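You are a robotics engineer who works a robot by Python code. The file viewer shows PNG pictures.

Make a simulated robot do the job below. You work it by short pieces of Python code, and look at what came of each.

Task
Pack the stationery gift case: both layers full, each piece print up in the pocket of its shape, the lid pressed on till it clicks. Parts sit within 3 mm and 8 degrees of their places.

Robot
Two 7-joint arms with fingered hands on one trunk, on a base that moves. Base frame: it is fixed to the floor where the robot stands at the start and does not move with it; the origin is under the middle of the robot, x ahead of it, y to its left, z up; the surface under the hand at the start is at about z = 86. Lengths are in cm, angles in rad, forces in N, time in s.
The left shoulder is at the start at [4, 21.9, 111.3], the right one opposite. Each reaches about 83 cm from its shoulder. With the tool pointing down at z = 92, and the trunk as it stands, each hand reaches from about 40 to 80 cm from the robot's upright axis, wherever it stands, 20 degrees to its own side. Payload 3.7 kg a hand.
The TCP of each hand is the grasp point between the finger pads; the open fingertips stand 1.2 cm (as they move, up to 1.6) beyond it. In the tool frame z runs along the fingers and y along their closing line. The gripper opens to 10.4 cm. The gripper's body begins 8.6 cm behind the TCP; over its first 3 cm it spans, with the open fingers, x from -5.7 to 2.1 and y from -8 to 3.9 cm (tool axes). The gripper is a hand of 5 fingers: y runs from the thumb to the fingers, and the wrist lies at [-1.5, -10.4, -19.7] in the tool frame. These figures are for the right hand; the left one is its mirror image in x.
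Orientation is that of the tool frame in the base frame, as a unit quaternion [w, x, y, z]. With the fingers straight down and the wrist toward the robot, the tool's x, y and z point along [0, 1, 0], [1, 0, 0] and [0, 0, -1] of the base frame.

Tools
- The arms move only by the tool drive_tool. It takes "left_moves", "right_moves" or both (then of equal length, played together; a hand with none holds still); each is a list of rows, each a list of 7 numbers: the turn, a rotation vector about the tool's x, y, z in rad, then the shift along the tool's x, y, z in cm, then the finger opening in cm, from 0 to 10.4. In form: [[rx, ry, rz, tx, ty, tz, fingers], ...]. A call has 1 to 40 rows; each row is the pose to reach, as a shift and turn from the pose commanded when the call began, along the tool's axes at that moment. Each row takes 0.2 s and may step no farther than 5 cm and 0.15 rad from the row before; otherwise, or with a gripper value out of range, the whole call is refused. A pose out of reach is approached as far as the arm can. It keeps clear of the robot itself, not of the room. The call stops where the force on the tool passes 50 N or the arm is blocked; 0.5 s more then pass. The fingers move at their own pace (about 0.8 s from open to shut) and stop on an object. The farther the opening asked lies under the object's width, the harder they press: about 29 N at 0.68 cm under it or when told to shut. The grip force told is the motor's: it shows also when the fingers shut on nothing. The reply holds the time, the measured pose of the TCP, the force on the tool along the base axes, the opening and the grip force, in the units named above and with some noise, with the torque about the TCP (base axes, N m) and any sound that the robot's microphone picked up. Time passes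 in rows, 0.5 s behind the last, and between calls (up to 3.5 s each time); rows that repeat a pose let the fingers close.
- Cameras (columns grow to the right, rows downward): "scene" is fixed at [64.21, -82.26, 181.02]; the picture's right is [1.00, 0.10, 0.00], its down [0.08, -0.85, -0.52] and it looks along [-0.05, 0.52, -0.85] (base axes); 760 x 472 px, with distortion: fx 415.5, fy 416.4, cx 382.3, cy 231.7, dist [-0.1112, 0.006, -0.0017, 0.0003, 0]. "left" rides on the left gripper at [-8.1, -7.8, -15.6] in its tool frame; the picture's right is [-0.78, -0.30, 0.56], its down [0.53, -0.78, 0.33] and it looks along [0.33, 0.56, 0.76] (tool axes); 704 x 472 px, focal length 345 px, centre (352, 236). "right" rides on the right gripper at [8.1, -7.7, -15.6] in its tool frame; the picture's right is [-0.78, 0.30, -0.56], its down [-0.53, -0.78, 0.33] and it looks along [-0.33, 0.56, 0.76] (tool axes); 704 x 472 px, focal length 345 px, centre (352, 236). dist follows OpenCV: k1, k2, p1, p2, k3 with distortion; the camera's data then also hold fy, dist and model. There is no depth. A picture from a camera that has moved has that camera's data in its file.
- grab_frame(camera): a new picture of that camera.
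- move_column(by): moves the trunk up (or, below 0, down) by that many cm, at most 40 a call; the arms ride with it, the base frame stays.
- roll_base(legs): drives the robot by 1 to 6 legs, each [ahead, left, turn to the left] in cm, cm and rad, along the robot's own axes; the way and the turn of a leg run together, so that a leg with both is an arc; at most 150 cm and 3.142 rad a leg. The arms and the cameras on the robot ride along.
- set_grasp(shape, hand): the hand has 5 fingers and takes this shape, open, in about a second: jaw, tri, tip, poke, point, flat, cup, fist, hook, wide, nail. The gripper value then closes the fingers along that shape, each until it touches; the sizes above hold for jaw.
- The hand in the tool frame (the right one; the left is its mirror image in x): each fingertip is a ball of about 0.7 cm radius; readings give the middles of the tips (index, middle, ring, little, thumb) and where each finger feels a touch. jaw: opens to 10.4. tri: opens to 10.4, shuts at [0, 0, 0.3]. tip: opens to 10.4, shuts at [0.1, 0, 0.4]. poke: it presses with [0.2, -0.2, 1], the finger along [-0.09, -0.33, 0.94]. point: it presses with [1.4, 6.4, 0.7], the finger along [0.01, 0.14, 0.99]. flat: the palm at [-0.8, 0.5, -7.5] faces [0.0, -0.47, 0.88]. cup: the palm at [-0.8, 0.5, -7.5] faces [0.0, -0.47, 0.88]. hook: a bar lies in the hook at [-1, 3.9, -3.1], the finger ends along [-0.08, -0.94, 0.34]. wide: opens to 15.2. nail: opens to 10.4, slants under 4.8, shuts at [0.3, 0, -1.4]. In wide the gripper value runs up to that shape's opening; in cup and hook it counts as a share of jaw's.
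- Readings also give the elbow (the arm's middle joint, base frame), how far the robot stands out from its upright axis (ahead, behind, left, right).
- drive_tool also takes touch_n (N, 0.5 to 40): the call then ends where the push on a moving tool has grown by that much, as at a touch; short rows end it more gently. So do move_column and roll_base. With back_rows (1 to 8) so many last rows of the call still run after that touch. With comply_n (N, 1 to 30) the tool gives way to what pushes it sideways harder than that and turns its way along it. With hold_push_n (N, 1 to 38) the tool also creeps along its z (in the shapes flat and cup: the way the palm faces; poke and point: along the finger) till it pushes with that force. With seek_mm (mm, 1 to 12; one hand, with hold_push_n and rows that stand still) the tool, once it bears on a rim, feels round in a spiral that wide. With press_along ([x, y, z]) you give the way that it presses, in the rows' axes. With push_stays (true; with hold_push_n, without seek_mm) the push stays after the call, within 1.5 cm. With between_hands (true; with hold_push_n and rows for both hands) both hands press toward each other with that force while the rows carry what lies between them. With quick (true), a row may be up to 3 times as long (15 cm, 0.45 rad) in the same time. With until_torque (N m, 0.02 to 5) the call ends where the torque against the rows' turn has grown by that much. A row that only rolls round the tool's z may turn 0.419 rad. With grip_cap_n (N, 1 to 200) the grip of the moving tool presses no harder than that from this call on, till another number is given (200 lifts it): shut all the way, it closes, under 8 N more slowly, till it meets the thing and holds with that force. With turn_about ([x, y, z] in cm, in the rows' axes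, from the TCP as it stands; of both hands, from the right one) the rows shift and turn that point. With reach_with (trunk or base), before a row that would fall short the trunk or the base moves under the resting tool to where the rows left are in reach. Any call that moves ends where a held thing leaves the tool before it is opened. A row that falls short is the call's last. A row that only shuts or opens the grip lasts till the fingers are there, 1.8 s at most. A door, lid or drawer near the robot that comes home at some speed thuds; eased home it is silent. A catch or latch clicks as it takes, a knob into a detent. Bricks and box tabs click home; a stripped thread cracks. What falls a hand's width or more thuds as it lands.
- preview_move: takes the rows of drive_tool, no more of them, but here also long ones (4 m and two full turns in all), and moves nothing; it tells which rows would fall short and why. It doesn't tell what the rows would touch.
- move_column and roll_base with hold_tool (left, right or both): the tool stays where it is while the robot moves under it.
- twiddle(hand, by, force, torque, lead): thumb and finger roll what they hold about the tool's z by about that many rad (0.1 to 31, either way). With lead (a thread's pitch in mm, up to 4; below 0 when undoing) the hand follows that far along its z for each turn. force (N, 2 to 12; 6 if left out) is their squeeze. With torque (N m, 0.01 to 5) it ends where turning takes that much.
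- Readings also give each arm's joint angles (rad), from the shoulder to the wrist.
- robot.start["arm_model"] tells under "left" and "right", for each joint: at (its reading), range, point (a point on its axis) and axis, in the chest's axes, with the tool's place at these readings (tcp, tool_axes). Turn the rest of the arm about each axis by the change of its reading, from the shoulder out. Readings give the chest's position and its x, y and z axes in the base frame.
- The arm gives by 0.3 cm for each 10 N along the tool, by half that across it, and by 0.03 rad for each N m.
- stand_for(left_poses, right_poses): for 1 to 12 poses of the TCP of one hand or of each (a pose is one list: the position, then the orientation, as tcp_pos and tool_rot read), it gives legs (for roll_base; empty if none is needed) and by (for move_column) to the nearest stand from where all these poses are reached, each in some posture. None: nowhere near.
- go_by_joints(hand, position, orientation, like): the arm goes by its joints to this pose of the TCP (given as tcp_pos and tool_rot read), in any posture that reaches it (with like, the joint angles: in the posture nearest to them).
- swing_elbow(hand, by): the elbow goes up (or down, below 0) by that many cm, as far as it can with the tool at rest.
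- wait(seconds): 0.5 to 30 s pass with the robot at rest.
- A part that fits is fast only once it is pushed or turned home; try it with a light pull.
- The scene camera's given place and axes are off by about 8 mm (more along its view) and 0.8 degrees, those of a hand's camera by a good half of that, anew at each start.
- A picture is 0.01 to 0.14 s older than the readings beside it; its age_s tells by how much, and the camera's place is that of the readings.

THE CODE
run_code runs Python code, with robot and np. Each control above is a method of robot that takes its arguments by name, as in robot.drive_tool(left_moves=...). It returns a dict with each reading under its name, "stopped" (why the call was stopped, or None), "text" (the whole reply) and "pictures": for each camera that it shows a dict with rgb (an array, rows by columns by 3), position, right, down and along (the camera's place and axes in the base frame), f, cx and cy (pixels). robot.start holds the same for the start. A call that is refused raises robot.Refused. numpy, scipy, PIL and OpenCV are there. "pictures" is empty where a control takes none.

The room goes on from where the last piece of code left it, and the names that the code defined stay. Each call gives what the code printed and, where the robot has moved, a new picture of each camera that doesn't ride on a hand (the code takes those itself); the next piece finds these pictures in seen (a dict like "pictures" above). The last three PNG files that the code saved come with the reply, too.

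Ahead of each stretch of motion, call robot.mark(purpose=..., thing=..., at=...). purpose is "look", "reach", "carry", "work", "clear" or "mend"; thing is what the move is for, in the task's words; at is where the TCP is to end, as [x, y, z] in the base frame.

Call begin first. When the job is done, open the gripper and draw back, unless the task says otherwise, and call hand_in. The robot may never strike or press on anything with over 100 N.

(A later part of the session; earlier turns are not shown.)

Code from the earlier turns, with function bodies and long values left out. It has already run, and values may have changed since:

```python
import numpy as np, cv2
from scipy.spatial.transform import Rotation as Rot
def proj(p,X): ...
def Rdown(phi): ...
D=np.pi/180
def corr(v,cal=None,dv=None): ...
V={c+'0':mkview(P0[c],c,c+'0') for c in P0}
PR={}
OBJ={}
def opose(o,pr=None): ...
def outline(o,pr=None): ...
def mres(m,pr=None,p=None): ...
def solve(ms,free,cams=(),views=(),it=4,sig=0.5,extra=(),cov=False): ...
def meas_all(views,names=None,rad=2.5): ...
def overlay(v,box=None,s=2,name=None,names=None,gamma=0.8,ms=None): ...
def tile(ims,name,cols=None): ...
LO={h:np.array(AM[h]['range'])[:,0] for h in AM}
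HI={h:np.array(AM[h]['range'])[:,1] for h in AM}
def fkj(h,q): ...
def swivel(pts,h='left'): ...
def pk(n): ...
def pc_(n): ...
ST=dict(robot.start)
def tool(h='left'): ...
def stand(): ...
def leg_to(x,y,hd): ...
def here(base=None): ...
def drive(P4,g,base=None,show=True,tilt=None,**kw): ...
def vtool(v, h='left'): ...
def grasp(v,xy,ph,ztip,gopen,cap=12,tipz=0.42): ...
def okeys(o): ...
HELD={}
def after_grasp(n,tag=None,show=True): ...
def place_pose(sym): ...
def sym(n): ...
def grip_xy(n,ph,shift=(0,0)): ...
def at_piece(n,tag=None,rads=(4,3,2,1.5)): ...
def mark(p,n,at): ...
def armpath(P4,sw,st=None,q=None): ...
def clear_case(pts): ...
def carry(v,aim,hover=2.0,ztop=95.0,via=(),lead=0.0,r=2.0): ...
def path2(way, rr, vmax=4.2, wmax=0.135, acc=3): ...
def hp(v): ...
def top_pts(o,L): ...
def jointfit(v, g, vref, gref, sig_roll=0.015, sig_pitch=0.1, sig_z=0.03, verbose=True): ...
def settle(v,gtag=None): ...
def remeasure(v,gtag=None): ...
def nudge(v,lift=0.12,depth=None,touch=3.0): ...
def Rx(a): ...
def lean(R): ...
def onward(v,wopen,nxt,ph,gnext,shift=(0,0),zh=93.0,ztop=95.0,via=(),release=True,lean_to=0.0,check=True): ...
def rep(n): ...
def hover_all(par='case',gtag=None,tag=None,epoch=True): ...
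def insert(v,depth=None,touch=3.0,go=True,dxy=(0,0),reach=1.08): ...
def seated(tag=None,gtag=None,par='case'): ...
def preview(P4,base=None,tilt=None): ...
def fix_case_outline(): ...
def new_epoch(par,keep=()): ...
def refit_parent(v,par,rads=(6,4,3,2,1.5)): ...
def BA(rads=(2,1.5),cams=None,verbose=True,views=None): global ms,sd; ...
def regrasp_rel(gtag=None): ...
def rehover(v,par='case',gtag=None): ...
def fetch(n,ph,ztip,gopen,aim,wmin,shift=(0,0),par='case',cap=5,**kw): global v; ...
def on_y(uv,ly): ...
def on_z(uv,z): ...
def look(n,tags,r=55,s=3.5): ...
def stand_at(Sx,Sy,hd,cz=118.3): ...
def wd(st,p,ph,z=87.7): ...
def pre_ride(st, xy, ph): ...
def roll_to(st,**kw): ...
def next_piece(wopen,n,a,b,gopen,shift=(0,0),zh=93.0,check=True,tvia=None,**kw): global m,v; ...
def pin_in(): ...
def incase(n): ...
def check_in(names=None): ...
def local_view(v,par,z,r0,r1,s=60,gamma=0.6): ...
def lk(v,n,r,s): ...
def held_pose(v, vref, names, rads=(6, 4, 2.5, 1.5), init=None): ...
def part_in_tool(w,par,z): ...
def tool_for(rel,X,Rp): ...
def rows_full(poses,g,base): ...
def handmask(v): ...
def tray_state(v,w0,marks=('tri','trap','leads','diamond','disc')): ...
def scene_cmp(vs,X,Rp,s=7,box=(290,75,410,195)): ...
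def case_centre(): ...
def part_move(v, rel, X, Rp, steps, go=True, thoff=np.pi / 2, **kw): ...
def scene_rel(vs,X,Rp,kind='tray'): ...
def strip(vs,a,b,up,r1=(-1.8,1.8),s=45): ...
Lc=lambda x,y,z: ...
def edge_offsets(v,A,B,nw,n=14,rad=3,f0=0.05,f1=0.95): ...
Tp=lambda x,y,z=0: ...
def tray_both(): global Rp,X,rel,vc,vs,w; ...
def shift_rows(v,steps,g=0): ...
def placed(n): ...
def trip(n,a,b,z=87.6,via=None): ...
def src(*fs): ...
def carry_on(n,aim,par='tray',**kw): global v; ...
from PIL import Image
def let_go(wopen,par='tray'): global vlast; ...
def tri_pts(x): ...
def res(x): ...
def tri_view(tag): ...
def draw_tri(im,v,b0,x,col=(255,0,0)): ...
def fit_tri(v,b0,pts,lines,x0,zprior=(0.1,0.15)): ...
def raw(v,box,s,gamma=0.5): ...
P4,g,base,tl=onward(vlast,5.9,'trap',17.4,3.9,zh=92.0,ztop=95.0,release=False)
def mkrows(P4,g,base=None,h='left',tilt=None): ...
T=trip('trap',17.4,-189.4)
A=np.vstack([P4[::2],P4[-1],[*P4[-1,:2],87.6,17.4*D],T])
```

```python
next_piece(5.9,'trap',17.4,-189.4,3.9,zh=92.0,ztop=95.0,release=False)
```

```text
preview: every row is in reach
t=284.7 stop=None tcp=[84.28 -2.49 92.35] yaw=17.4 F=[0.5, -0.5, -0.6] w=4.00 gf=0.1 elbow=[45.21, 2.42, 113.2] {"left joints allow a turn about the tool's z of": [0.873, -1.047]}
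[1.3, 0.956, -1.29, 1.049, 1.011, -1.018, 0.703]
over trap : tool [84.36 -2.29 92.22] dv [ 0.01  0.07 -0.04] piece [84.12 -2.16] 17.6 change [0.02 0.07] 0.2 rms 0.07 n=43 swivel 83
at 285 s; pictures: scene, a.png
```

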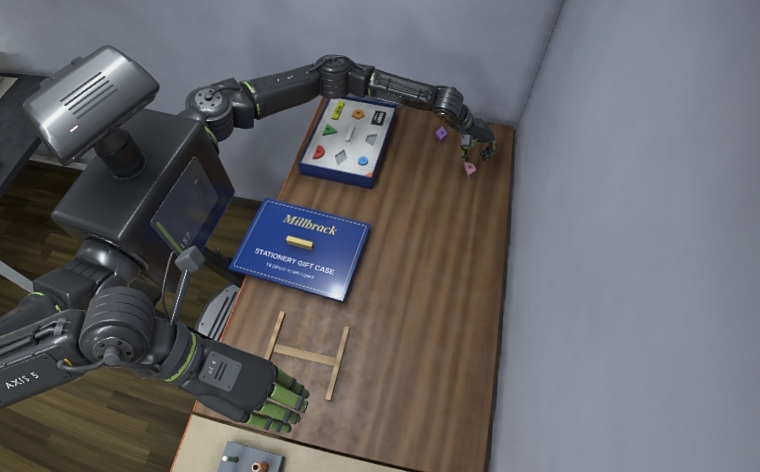

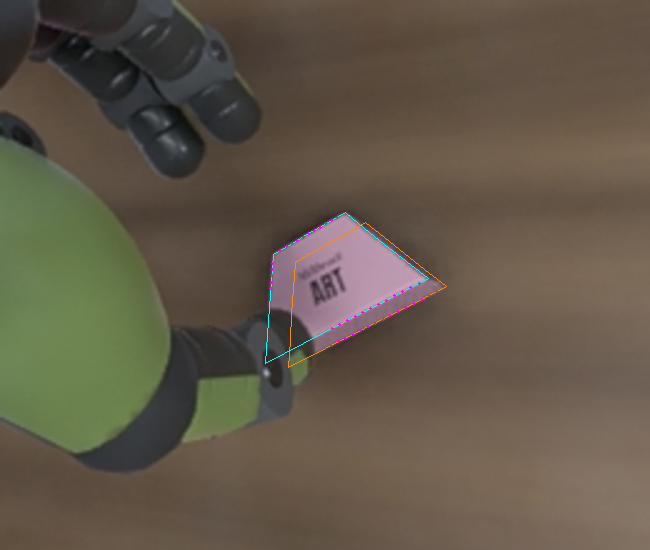

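```python
n='trap'; ph=PR['trap.th']
grasp(V['h_'+n],grip_xy(n,ph,(0.08,0)),ph,0.95,3.9,cap=5,tipz=0.36)
HELD.clear(); im=after_grasp(n)
vg=V['g_'+n]; u=proj(corr(vg),np.r_[opose(OBJ['g_'+n+'_o'])[0],87.0])
overlay(vg,(u[0]-75,u[1]-70,u[0]+75,u[1]+70),5,'a.png',['g_'+n+'_o'],gamma=0.6,ms=meas_all([vg],['g_'+n+'_o'],1.5))
P4,base=carry(vg,-189.4,hover=1.3,ztop=94.5,lead=2.0); print(len(P4),P4[::3].round(2),P4[-1]); ok=preview(np.vstack([P4,P4[-1]-[0,0,1.6,0]]),base)
```

```text
t=287.9 stop=None tcp=[84.07 -2.24 87.67] yaw=17.4 F=[1.5, -0.2, 0.5] w=2.27 gf=4.9 elbow=[45.22, 1.75, 111.65] {'left_mean force': [0.05, 0.09, 0.09], 'left_touch': [[-0.8, 1.16, 0.37], [0.8, 1.21, 0.25], None, None, [0.04, -1.37, 0.26]], "left joints allow a turn about the tool's z of": [0.873, -1.047]}
aim [84.2  -2.14 87.62  0.31] tips [-0.93, 1.74, 0.37] [-0.03, -1.97, 0.25]
grasp: tool [84.07 -2.22 87.68] moved [-0.19 -0.07] turned -2.3 rel [ 0.03 -0.15  1.37] dth -2.2 rms 0.33 n=52
32 [[84.07 -2.22 88.42  0.3 ]
 [83.22 -2.05 93.69  0.2 ]
 [80.08 -1.44 93.8  -0.2 ]
 [76.95 -0.82 93.89 -0.61]
 [73.81 -0.21 93.98 -1.01]
 [70.68  0.4  94.07 -1.41]
 [67.55  1.02 94.16 -1.81]
 [64.41  1.63 94.26 -2.21]
 [61.28  2.24 94.35 -2.61]
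 [58.14  2.86 94.44 -3.01]
 [54.74  3.52 93.44 -3.27]] [54.10413927  3.64782804 92.93329007 -3.27055676]
preview: every row is in reach
at 288 s; pictures: scene, a.png
```

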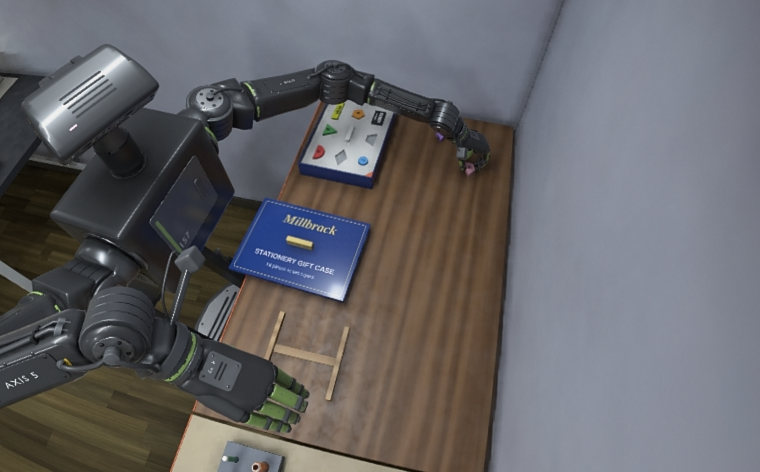

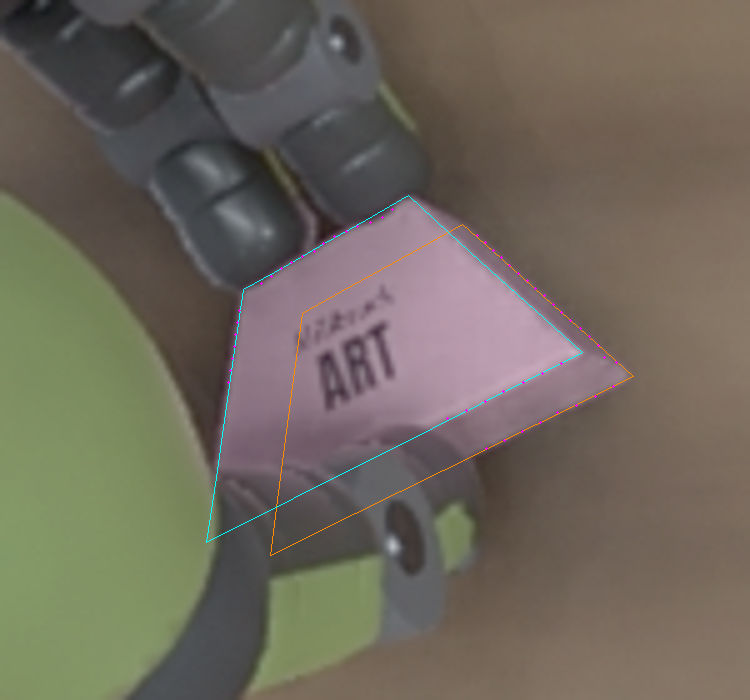

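```python
carry_on('trap',-189.4,ztop=94.5,lead=2.0)
```

```text
t=294.8 stop=None tcp=[54.1   3.73 93.08] yaw=172.6 F=[0.5, -0.3, -0.3] w=2.27 gf=5.6 elbow=[36.77, 9.4, 118.73] {'left_touch': [[-0.81, 1.1, 0.38], [0.87, 1.13, 0.29], None, None, [0.05, -1.48, 0.3]], "left joints allow a turn about the tool's z of": [0.175, -5.585]}
[1.703, 1.316, -1.92, 1.496, 1.784, -1.983, -2.878]
tray moved [-0.21  0.02  0.21] dv [ 0.    -0.001  0.     0.01   0.006  0.014]
   joint: slip [-0.   -0.04  0.01] yaw 0.4 tilt [0.9 0.1] edge rms 0.57 sd deg [0.1 0.1 0.2]
   pocket edge n=26 mean -0.05 rms 0.45
   tool [53.92  3.71 92.96] off pocket [0.05 0.02] 0.3 deg depth -1.32
at 295 s; pictures: scene, a.png
```

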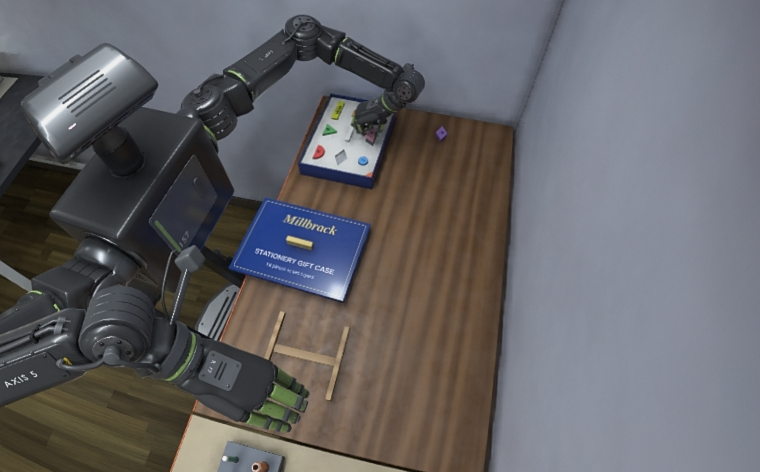

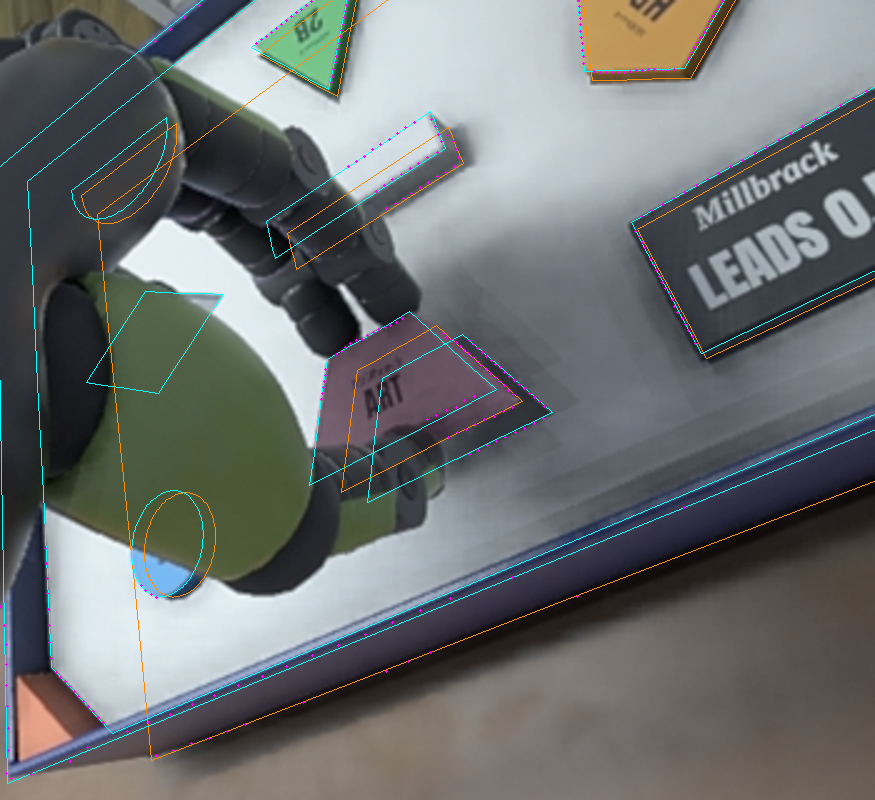

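```python
r=insert(V['c_trap'],reach=1.02,touch=2.5)
vlast,im=seated(par='tray')
v=vlast; p,R=vtool(v); u=proj(corr(v),p); box=(u[0]-50,u[1]-55,u[0]+75,u[1]+65)
tile([overlay(v,box,6,None,['p_trap'],gamma=0.45),raw(v,box,6,0.45)],'a.png')
```

```text
insert: corr [-0.06 -0.02] -0.3 deg depth 0.36 aim [53.87  3.69 91.28]
t=296.3 stop=None tcp=[53.87  3.67 91.31] yaw=172.3 F=[0.5, 0.1, 0.0] w=2.27 gf=5.2 elbow=[36.81, 9.57, 118.59] {'left_touch': [[-0.85, 1.12, 0.42], [0.92, 1.2, 0.28], None, None, [0.02, -1.33, 0.25]], "left joints allow a turn about the tool's z of": [0.175, -5.585]}
   joint: slip [0.01 0.01 0.01] yaw 0.7 tilt [0.6 0.4] edge rms 0.63 sd deg [0.1 0.1 0.2]
seated: tool [53.81  3.71 91.35] dv [ 0.06 -0.03 -0.  ] depth 0.29 off pocket [-0.07  0.01] 0.5 deg
at 296 s; pictures: scene, a.png
```

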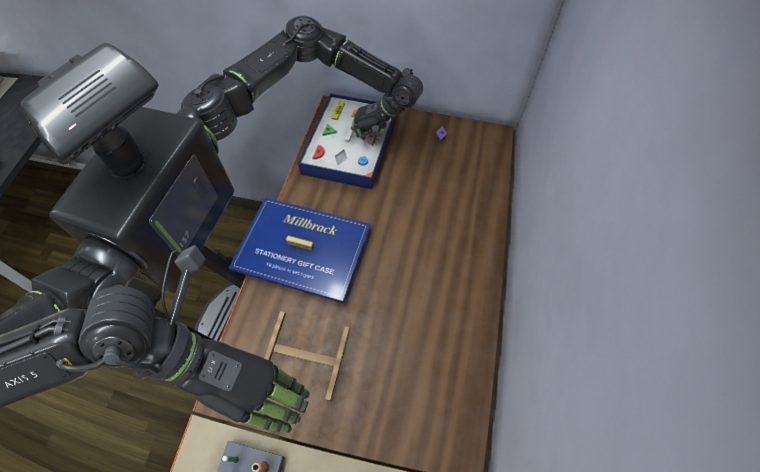

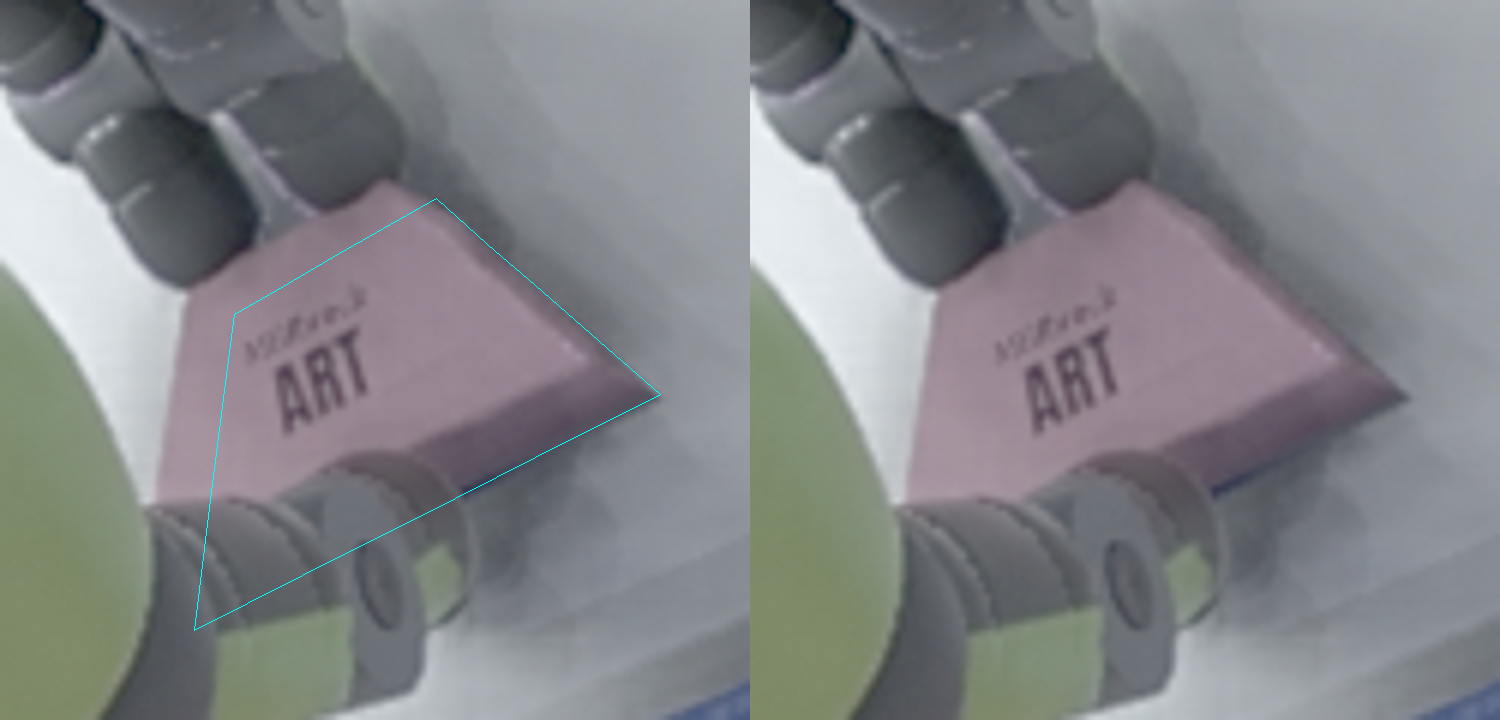

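```python
let_go(3.1)
HELD['aim']=-187.5*D
P,_,_=outline(OBJ['diamond']); print((P-pc_('diamond')).round(2),PR['diamond.th']/D); P,_,_=outline(OBJ['p_diamond']); print((P-pk('diamond')).round(2),opose(OBJ['p_diamond'])[1]/D)
Image.fromarray(robot.start['pictures']['scene']['rgb']).resize((1520,944),Image.BICUBIC).save('b.png')
```

```text
t=297.6 stop=None tcp=[53.85  3.68 91.34] yaw=172.3 F=[-0.4, 0.0, -0.1] w=3.00 gf=0.1 elbow=[36.81, 9.57, 118.59] {"left joints allow a turn about the tool's z of": [0.175, -5.585]}
[[ 0.2   2.98]
 [-1.78  0.12]
 [-0.2  -2.98]
 [ 1.78 -0.12]] 86.1636924641493
[[ 0.52  3.13]
 [-1.87  0.31]
 [-0.52 -3.13]
 [ 1.87 -0.31]] 80.64382552205217
at 298 s; pictures: scene, a.png, b.png
```

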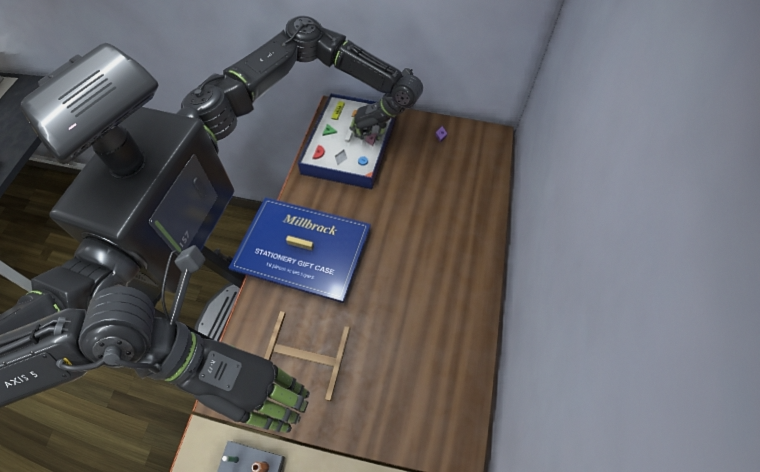

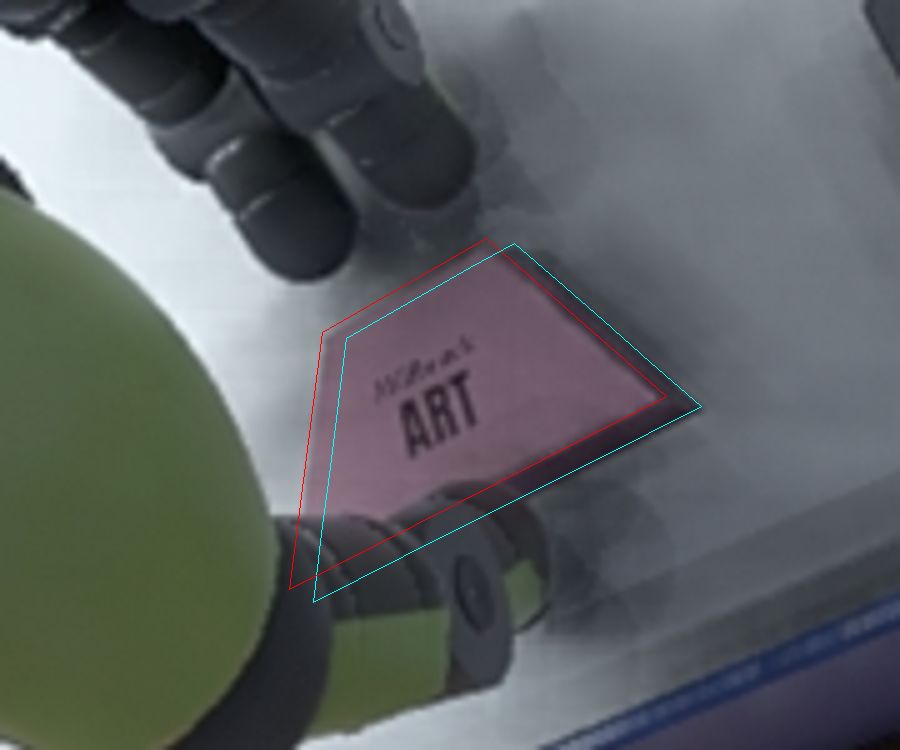

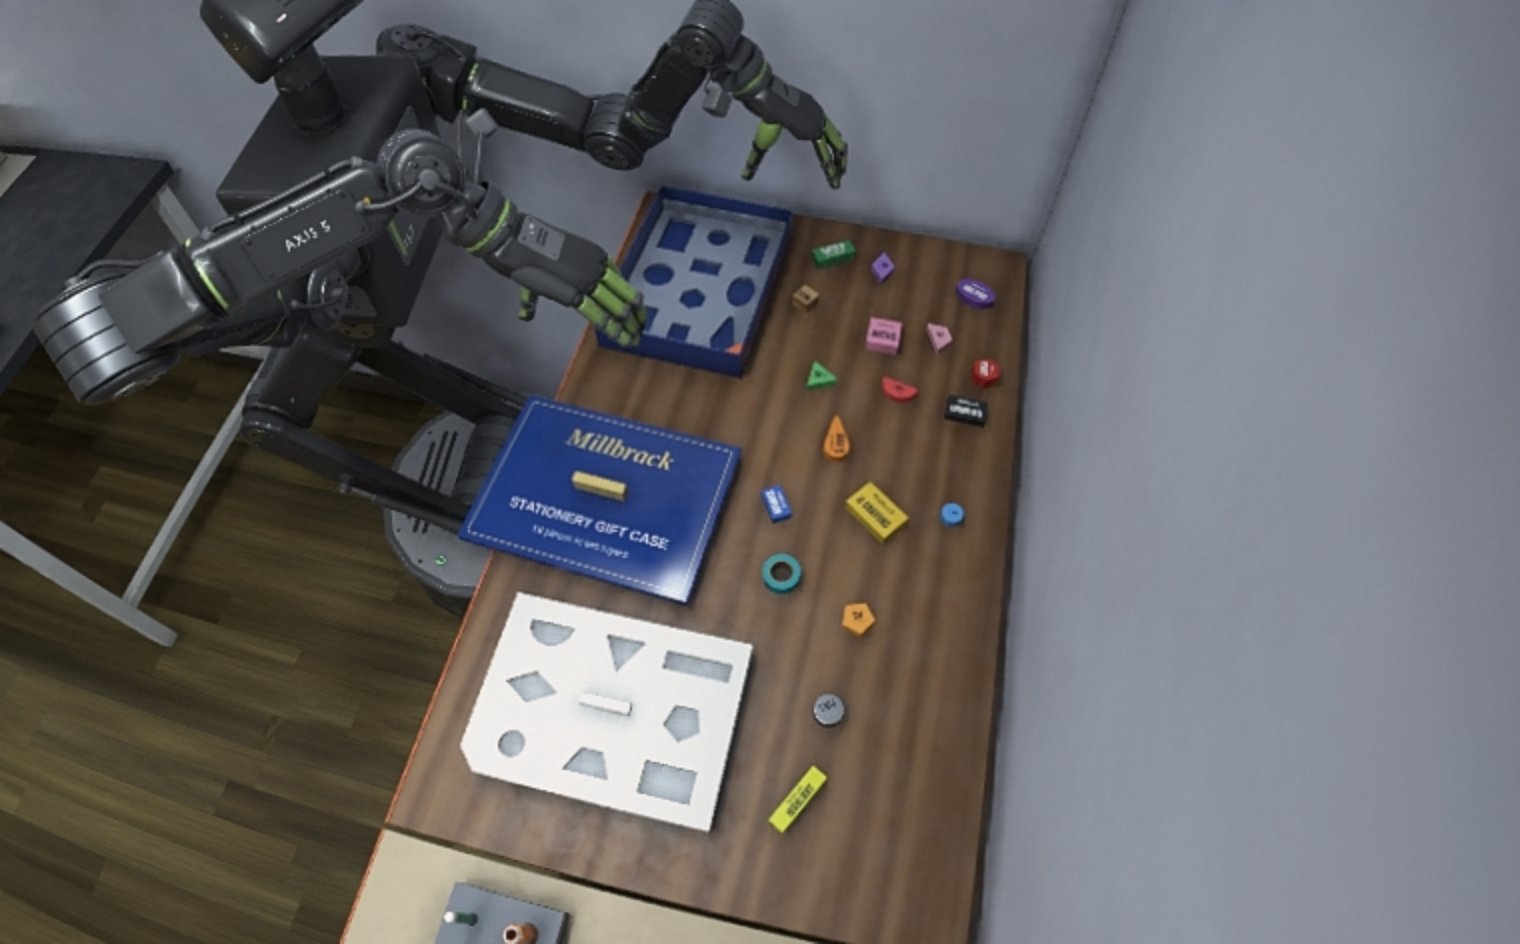

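```python
cc=case_centre(); print(cc,PR['lid.x'],PR['lid.y'],PR['lid.th']/D); lc=np.array([PR['lid.x'],PR['lid.y']])
def best(st,xy,z,ph,qs):
    out=[]
    for sw in (30,45,60,75,90,105):
        q=qs.copy(); q[6]=np.clip(ph*D-np.arctan2(xy[1]+20,xy[0]-12)+0.7,-2.8,2.8)
        o=armpath([np.r_[xy,z,ph*D]]*2,sw,st,q)[-1]
        mg=np.minimum(o[0]-LO['left'],HI['left']-o[0]); out.append('%d:%s'%(sw,'%.2f/j%d'%(mg.min(),mg.argmin()+1) if o[1]<0.05 else '--'))
    return ' '.join(out)
qs=np.array([1.2,0.7,-1.3,1.5,1.0,-1.2,0.5])
for S in ((12,-16,-12),(12,-22,-12),(10,-26,-12),(10,-30,-12)):
    st=stand_at(*S); print(S,np.round(st,2))
    for nm,xy,z,ph in (('dia',pk('diamond'),91.3,21.4),('lid ccw',lc,90,-101.4),('lid cw',lc,90,78.6),('case',cc,94,-9.6)):
        print('   %-8s wd %.0f '%(nm,wd(st,xy,ph,z)),best(st,xy,z,ph,qs))
```

```text
[47.77263507  4.49672534] 40.061077843814175 -33.37497402381731 -11.326935150765507
(12, -16, -12) [  3.6  -36.76  -0.21 118.3 ]
   dia      wd 27  30:0.14/j4 45:0.14/j4 60:0.14/j4 75:0.14/j4 90:0.00/j3 105:0.14/j4
   lid ccw  wd 34  30:0.21/j6 45:0.40/j4 60:0.40/j4 75:0.40/j4 90:0.40/j4 105:0.40/j4
   lid cw   wd 38  30:-- 45:-- 60:-- 75:-- 90:-- 105:--
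   case     wd 35  30:0.30/j6 45:0.47/j4 60:0.24/j3 75:0.38/j3 90:0.47/j4 105:0.47/j4
(12, -22, -12) [  3.6  -42.76  -0.21 118.3 ]
   dia      wd 29  30:0.24/j4 45:0.24/j4 60:0.01/j3 75:0.10/j3 90:0.24/j4 105:0.24/j4
   lid ccw  wd 33  30:0.13/j6 45:0.36/j6 60:0.37/j4 75:0.37/j4 90:0.37/j4 105:0.37/j4
   lid cw   wd 34  30:-- 45:-- 60:-- 75:-- 90:-- 105:--
   case     wd 40  30:0.33/j6 45:0.52/j6 60:0.57/j1 75:0.48/j3 90:0.61/j2 105:0.63/j2
(10, -26, -12) [  1.6  -46.76  -0.21 118.3 ]
   dia      wd 33  30:0.32/j6 45:0.39/j4 60:0.07/j3 75:0.16/j3 90:0.39/j4 105:0.39/j4
   lid ccw  wd 35  30:0.08/j6 45:0.31/j6 60:0.45/j4 75:0.45/j4 90:0.45/j4 105:0.45/j4
   lid cw   wd 33  30:-- 45:-- 60:-- 75:-- 90:-- 105:--
   case     wd 44  30:0.37/j6 45:0.55/j6 60:0.63/j1 75:0.44/j3 90:0.67/j2 105:0.69/j2
(10, -30, -12) [  1.6  -50.76  -0.21 118.3 ]
   dia      wd 36  30:0.36/j6 45:0.49/j4 60:0.17/j3 75:0.26/j3 90:0.49/j4 105:0.49/j4
   lid ccw  wd 35  30:0.02/j6 45:0.25/j6 60:0.47/j4 75:0.47/j4 90:0.47/j4 105:0.38/j3
   lid cw   wd 31  30:-- 45:-- 60:-- 75:-- 90:-- 105:--
   case     wd 47  30:0.40/j6 45:0.56/j6 60:0.64/j1 75:0.29/j1 90:0.69/j2 105:0.71/j2
at 298 s; pictures: none, as the robot has not moved
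```

```python
P,_,_=outline(OBJ['diamond']); e=P[0]-P[3]; e/=np.linalg.norm(e); phd=np.arctan2(-e[0],e[1]); print('phi',phd/D)
xyd=pc_('diamond')+0.3*e
base=vtool(vlast); h=here(base); h[3]-=2*np.pi
P4=path2([h,[h[0],h[1],95.5,h[3]],[67,2.0,94.8,-45*D],[*xyd,92.0,phd]],[2.0,6.0]); print(len(P4)); print(P4[::3].round(2))
W=np.array([q[:3]+Rdown(q[3])@[1.5,-10.4,-19.7] for q in P4]); C=np.array([q[:3]+Rdown(q[3])@[-8.1,-7.8,-15.6] for q in P4])
wall=lambda X:(18.9+(100.65-X[:,0])*0.137-X[:,1]).min()
print('wrist-wall %.1f camera-wall %.1f'%(wall(W),wall(C)))
ok=preview(np.vstack([P4,[*xyd,87.6,phd]]),base)
if ok and len(P4)<=40:
    g=np.where((P4[:,2]>93.5).cumsum()>0,4.4,3.1)
    mark('reach','diamond',[*xyd,87.6]); drive(P4,g,base); placed('trap'); HELD.clear(); print(ST['left_joint angles'])
    v,m=at_piece('diamond'); u=proj(corr(v),np.r_[pc_('diamond'),87.5]); overlay(v,(u[0]-100,u[1]-90,u[0]+100,u[1]+90),4,'a.png',ms=m)
```

```text
phi 27.053438041504176
32
[[53.79  3.72 92.11 -3.28]
 [54.89  3.57 95.44 -3.07]
 [57.01  3.3  95.33 -2.67]
 [59.14  3.02 95.22 -2.27]
 [61.27  2.74 95.1  -1.87]
 [63.39  2.47 94.99 -1.47]
 [65.53  2.25 94.86 -1.06]
 [67.86  3.22 94.45 -0.66]
 [70.46  5.78 93.64 -0.26]
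 [73.12  8.68 92.74  0.14]
 [75.11 10.85 92.07  0.44]]
wrist-wall 10.9 camera-wall 10.2
preview: every row is in reach
t=304.5 stop=None tcp=[75.63 11.19 92.07] yaw=27.1 F=[-0.2, 0.2, -0.6] w=4.28 gf=0.1 elbow=[36.92, 9.33, 119.3] {"left joints allow a turn about the tool's z of": [1.222, -1.396]}
[1.778, 1.304, -2.07, 1.257, 1.234, -0.808, 0.85]
over diamond : tool [75.53 11.11 92.01] dv [0. 0. 0.] piece [75.41 10.79] 86.5 change [-0.05 -0.03] 0.3 rms 0.10 n=74 swivel 106
at 305 s; pictures: scene, a.png
```

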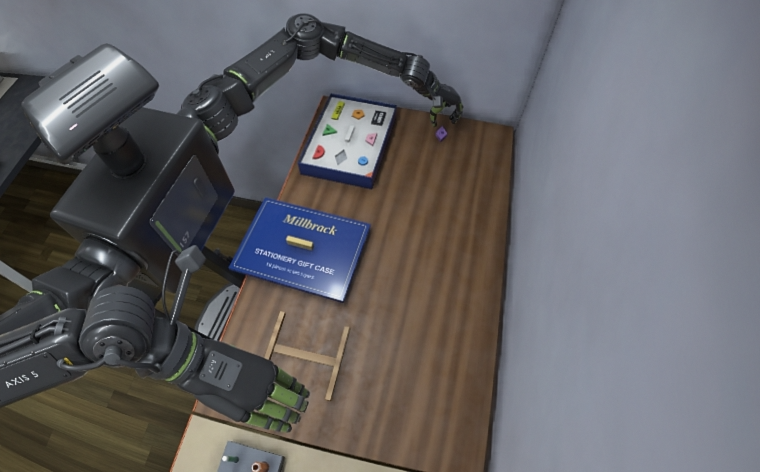

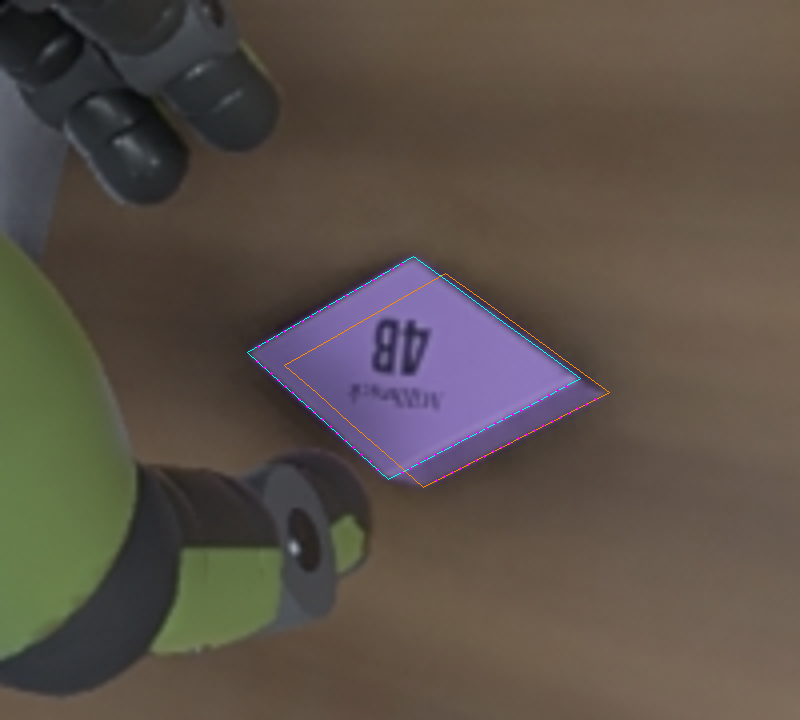

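```python
n='diamond'; P,_,_=outline(OBJ[n]); e=P[0]-P[3]; e/=np.linalg.norm(e); phd=np.arctan2(-e[0],e[1])
xyd=pc_(n)+0.33*e+0.08*np.array([np.cos(phd),np.sin(phd)])
grasp(V['h_'+n],xyd,phd,0.92,4.4,cap=5,tipz=0.36)
HELD.clear(); im=after_grasp(n)
vg=V['g_'+n]; u=proj(corr(vg),np.r_[opose(OBJ['g_'+n+'_o'])[0],87.0])
overlay(vg,(u[0]-75,u[1]-70,u[0]+75,u[1]+70),5,'a.png',['g_'+n+'_o'],gamma=0.6,ms=meas_all([vg],['g_'+n+'_o'],1.5))
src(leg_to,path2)
```

```text
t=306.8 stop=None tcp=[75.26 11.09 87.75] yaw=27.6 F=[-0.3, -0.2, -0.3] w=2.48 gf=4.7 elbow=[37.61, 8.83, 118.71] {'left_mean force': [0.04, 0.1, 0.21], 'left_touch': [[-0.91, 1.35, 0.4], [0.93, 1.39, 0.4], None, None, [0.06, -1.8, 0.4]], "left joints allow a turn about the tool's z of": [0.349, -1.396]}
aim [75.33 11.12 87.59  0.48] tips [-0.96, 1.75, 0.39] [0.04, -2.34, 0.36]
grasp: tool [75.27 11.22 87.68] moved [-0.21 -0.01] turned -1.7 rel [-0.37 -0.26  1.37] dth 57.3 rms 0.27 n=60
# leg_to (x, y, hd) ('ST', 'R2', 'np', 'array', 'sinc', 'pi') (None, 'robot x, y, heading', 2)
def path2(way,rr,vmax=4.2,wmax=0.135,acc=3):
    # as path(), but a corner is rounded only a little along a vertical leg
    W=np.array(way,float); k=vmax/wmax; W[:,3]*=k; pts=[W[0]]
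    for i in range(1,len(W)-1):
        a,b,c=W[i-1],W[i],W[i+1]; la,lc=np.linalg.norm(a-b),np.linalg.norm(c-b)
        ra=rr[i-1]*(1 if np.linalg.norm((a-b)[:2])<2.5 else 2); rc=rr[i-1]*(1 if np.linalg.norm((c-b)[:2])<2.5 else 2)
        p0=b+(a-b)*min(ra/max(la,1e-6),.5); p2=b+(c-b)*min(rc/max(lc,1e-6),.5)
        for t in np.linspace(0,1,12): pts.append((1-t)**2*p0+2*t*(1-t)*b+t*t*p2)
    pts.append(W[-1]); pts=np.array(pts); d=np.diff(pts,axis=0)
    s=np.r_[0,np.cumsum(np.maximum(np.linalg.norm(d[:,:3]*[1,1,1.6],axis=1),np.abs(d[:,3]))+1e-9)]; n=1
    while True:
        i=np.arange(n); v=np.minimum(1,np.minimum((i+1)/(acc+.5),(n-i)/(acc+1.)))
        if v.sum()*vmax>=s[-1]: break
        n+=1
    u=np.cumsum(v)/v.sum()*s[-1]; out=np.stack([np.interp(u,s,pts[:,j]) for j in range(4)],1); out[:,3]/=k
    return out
at 307 s; pictures: scene, a.png
```

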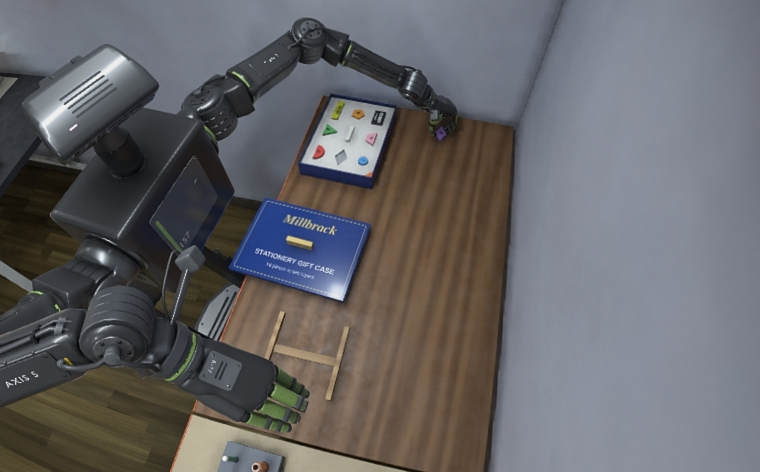

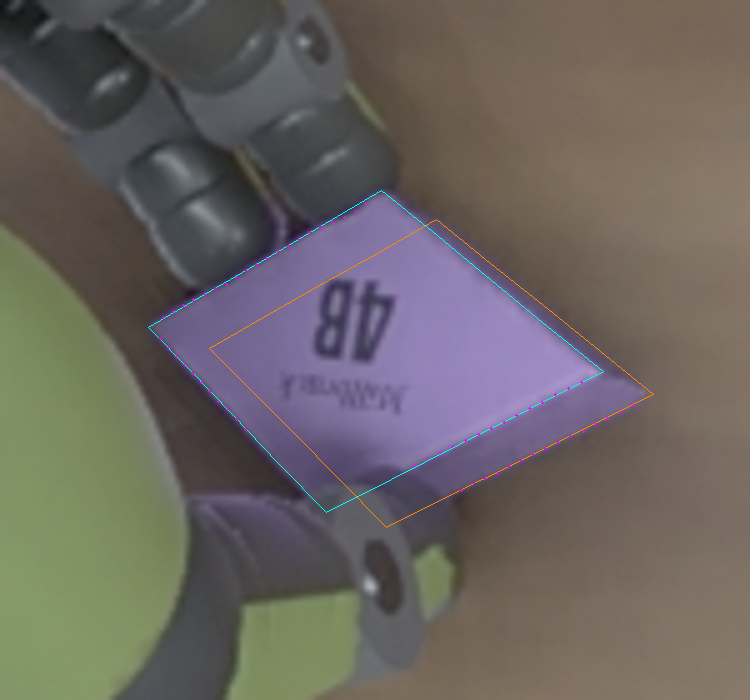

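```python
HELD['aim']=21.4*D; xy,ph,dz=place_pose(sym('diamond')); zr=outline(OBJ['p_diamond'])[1]
stL=stand_at(11,-23,-11.7,cz=stand()[3]); q,phq=pre_ride(stL,xy,ph/D); print(stL,xy,ph/D,q,phq,wd(stand(),q,phq,95))
base=vtool(vg); h=here(base)
P4=path2([h,[h[0],h[1],94.5,h[3]],[*q,95.0,phq*D]],[2.0])
if preview(P4,base):
    mark('carry','diamond',[*xy,91.3]); drive(P4,0,base); print(ST['left_joint angles'])
    r=roll_to(stL); print(stand(),r['text'][:200] if isinstance(r,dict) else '')
```

```text
(np.float64(2.7095711759640135), np.float64(-43.80099252231953), -0.20420352248333654, 118.2) [46.26525404 -3.67713131] 23.298907809669803 [56.3876268   1.12915736] 23.253273009487927 30.3
preview: every row is in reach
t=310.1 stop=None tcp=[56.63  1.1  94.89] yaw=23.5 F=[-0.2, 0.1, -0.3] w=2.43 gf=5.5 elbow=[21.36, 13.57, 115.27] {'left_touch': [[-0.89, 1.27, 0.5], [0.86, 1.46, 0.39], None, None, [-0.06, -1.7, 0.3]], "left joints allow a turn about the tool's z of": [3.84, -1.92]}
[1.909, 1.848, -1.981, 2.244, 0.866, -1.248, 1.131]
t=311.8 stop=None tcp=[46.16 -3.89 95.21] yaw=23.4 F=[-0.1, 0.0, -0.5] w=2.48 gf=5.3 elbow=[10.83, 8.59, 115.34] {'left_touch': [[-0.84, 1.38, 0.39], [0.93, 1.39, 0.3], None, None, [0.04, -1.78, 0.32]]}
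(2.46, -43.59, -0.212, 118.16) clock: 311.8
left_tcp_pos: [46.16, -3.89, 95.21]
left_tool_rot: [0.001, 0.549, 0.836, 0.003]
left_ft_force: [-0.1, 0.0, -0.5]
left_torque: [-0.03, 0.01, 0.01]
left_grip_width: 2.48
left_grasp_force: 5
at 312 s; pictures: scene
```

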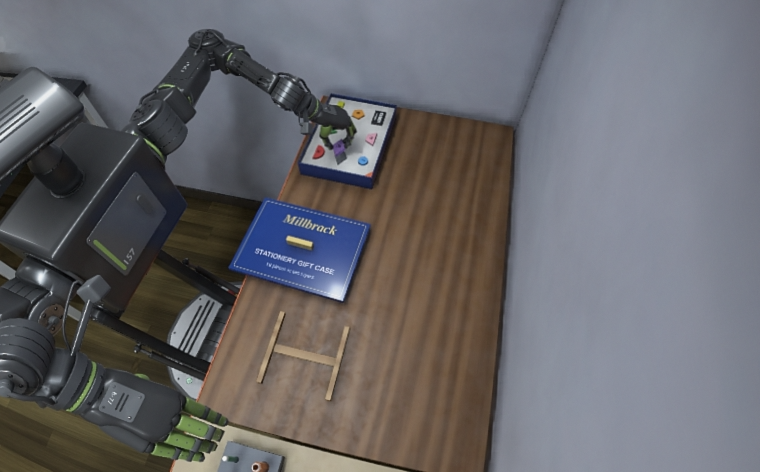

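```python
v,im=hover_all('tray',tag='c0_diamond'); im.save('b.png')
HELD['rel'],HELD['dth']=HELD['rel_h'],HELD['dth_h']
base=vtool(v); h=here(base); HELD['aim']=h[3]; xy,ph,dz=place_pose(sym('diamond')); zr=outline(OBJ['p_diamond'])[1]
P4=np.array([h+(np.r_[xy,zr+dz+1.2,ph]-h)*a for a in (0.3,0.75,1.0)]); drive(P4,0,base)
v,im=hover_all('tray'); im.save('a.png')
```

```text
tray moved [ 0.14 -0.07 -0.22] dv [ 0.    -0.    -0.    -0.048 -0.029 -0.065]
   joint: slip [ 0.08 -0.01  0.01] yaw -0.1 tilt [0.1 2.3] edge rms 0.40 sd deg [0.1 0.1 0.1]
   pocket edge n=45 mean -0.25 rms 0.45
   tool [46.02 -3.93 95.05] off pocket [-0.37 -0.12] 0.3 deg depth -3.41
t=313.0 stop=None tcp=[46.73 -3.72 92.68] yaw=23.0 F=[0.5, -0.8, 0.3] w=2.48 gf=4.4 elbow=[11.56, 8.73, 115.68] {'left_touch': [[-0.97, 1.38, 0.47], [0.94, 1.35, 0.29], None, None, [-0.01, -1.8, 0.31]], "left joints allow a turn about the tool's z of": [3.84, -1.92]}
tray moved [-0.01  0.07 -0.19] dv [ 0.     0.    -0.    -0.026 -0.015 -0.035]
   joint: slip [-0.01  0.    0.01] yaw 0.0 tilt [0.6 2.1] edge rms 0.39 sd deg [0.1 0.1 0.1]
   pocket edge n=37 mean -0.59 rms 0.66
   tool [46.51 -3.69 92.74] off pocket [0.14 0.04] 0.1 deg depth -1.09
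at 313 s; pictures: scene, b.png, a.png
```

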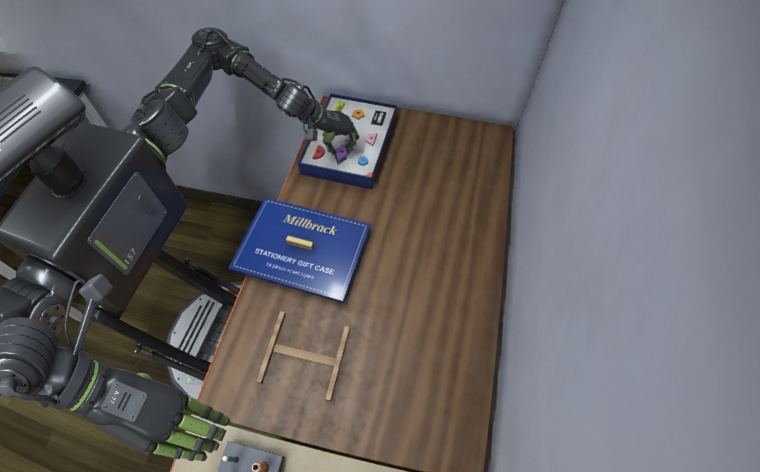

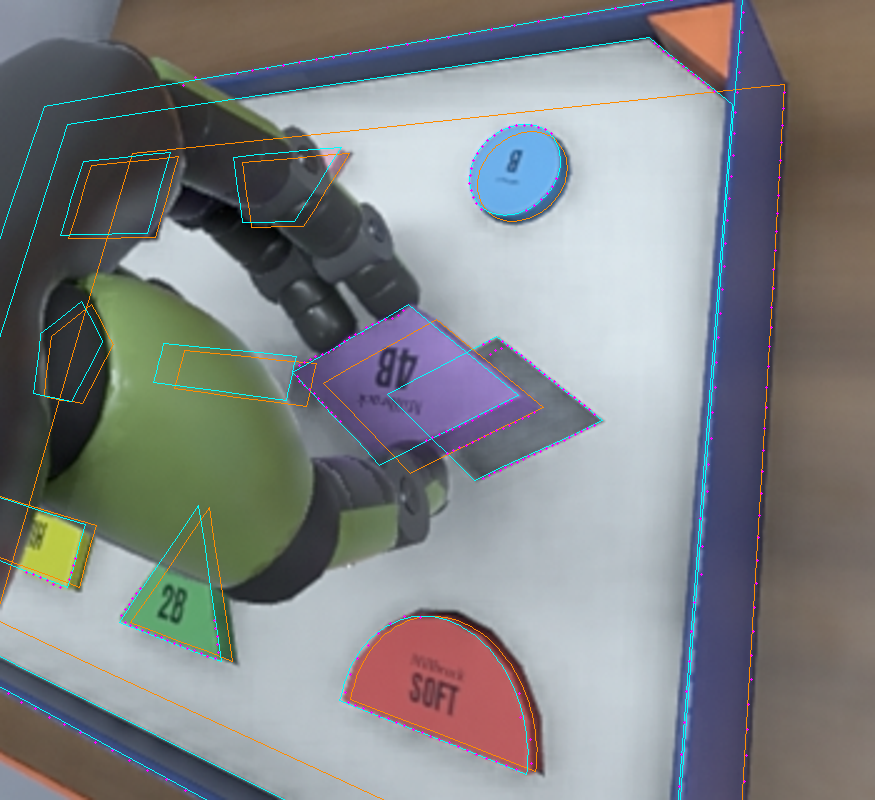

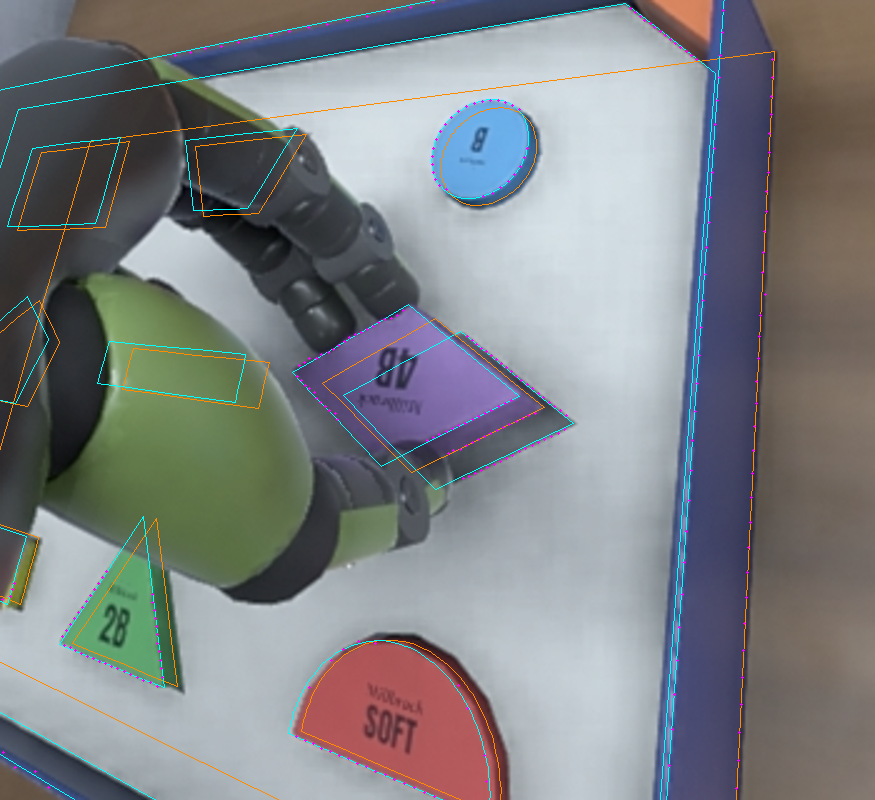

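```python
v=V['c_diamond']; p,R=vtool(v); u=proj(corr(v),p); box=(u[0]-45,u[1]-50,u[0]+85,u[1]+60)
b0_=[PR['tray.'+a] for a in ('x','y','th')]
for rad in (2,1.5):
    m=meas_all([v],['p_diamond','tray'],rad); solve(m,['tray.x','tray.y','tray.th'],sig=rad/4)
print((np.array([PR['tray.'+a] for a in ('x','y','th')])-b0_)/[1,1,D])
m=meas_all([v],['p_diamond','c_diamond_o'],1.5)
for mm in m: rr=mres(mm); print(mm['n'],len(rr),rr.mean().round(2),rr.std().round(2))
c,th=opose(OBJ['c_diamond_o']); cp,tp=opose(OBJ['p_diamond']); print((c-cp).round(2),(th-tp)/D)
tile([overlay(v,box,6,None,['p_diamond','c_diamond_o'],gamma=0.6,ms=m),raw(v,box,6,0.6)],'a.png')
```

```text
[-0.14069318 -0.04374776  0.62729753]
p_diamond 38 -0.03 0.12
c_diamond_o 59 0.15 0.37
[0.19 0.1 ] -0.490740519387793
at 313 s; pictures: a.png
```

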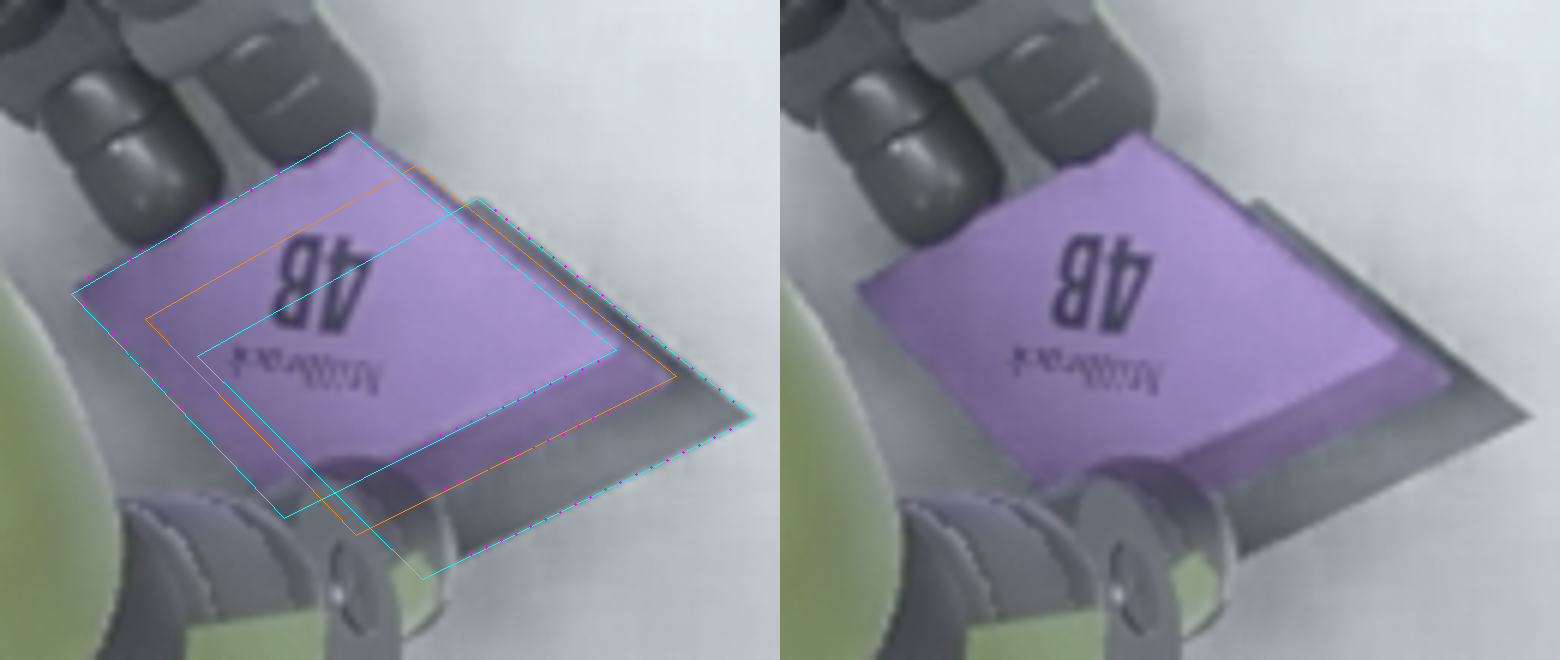

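```python
r=insert(V['c_diamond'],reach=1.03,touch=2.5)
vlast,im=seated(par='tray')
v=vlast; p,R=vtool(v); u=proj(corr(v),p); box=(u[0]-45,u[1]-50,u[0]+85,u[1]+60)
tile([overlay(v,box,6,None,['p_diamond'],gamma=0.6),raw(v,box,6,0.6)],'a.png')
```

```text
insert: corr [-0.2 -0.1] 0.5 deg depth 0.36 aim [46.31 -3.78 91.29]
t=314.5 stop=None tcp=[46.39 -3.74 91.28] yaw=23.7 F=[0.6, -0.5, -0.7] w=2.60 gf=5.0 elbow=[11.58, 8.52, 115.78] {'left_touch': [[-0.91, 1.3, 0.33], [0.94, 1.45, 0.23], None, None, [-0.01, -1.78, 0.34]], "left joints allow a turn about the tool's z of": [3.84, -1.92]}
   joint: slip [-0.01  0.01  0.  ] yaw -1.4 tilt [0.6 1.4] edge rms 0.38 sd deg [0.1 0.1 0.1]
seated: tool [46.37 -3.74 91.24] dv [ 0.01  0.07 -0.02] depth 0.41 off pocket [0.07 0.04] -1.2 deg
at 315 s; pictures: scene, a.png
```

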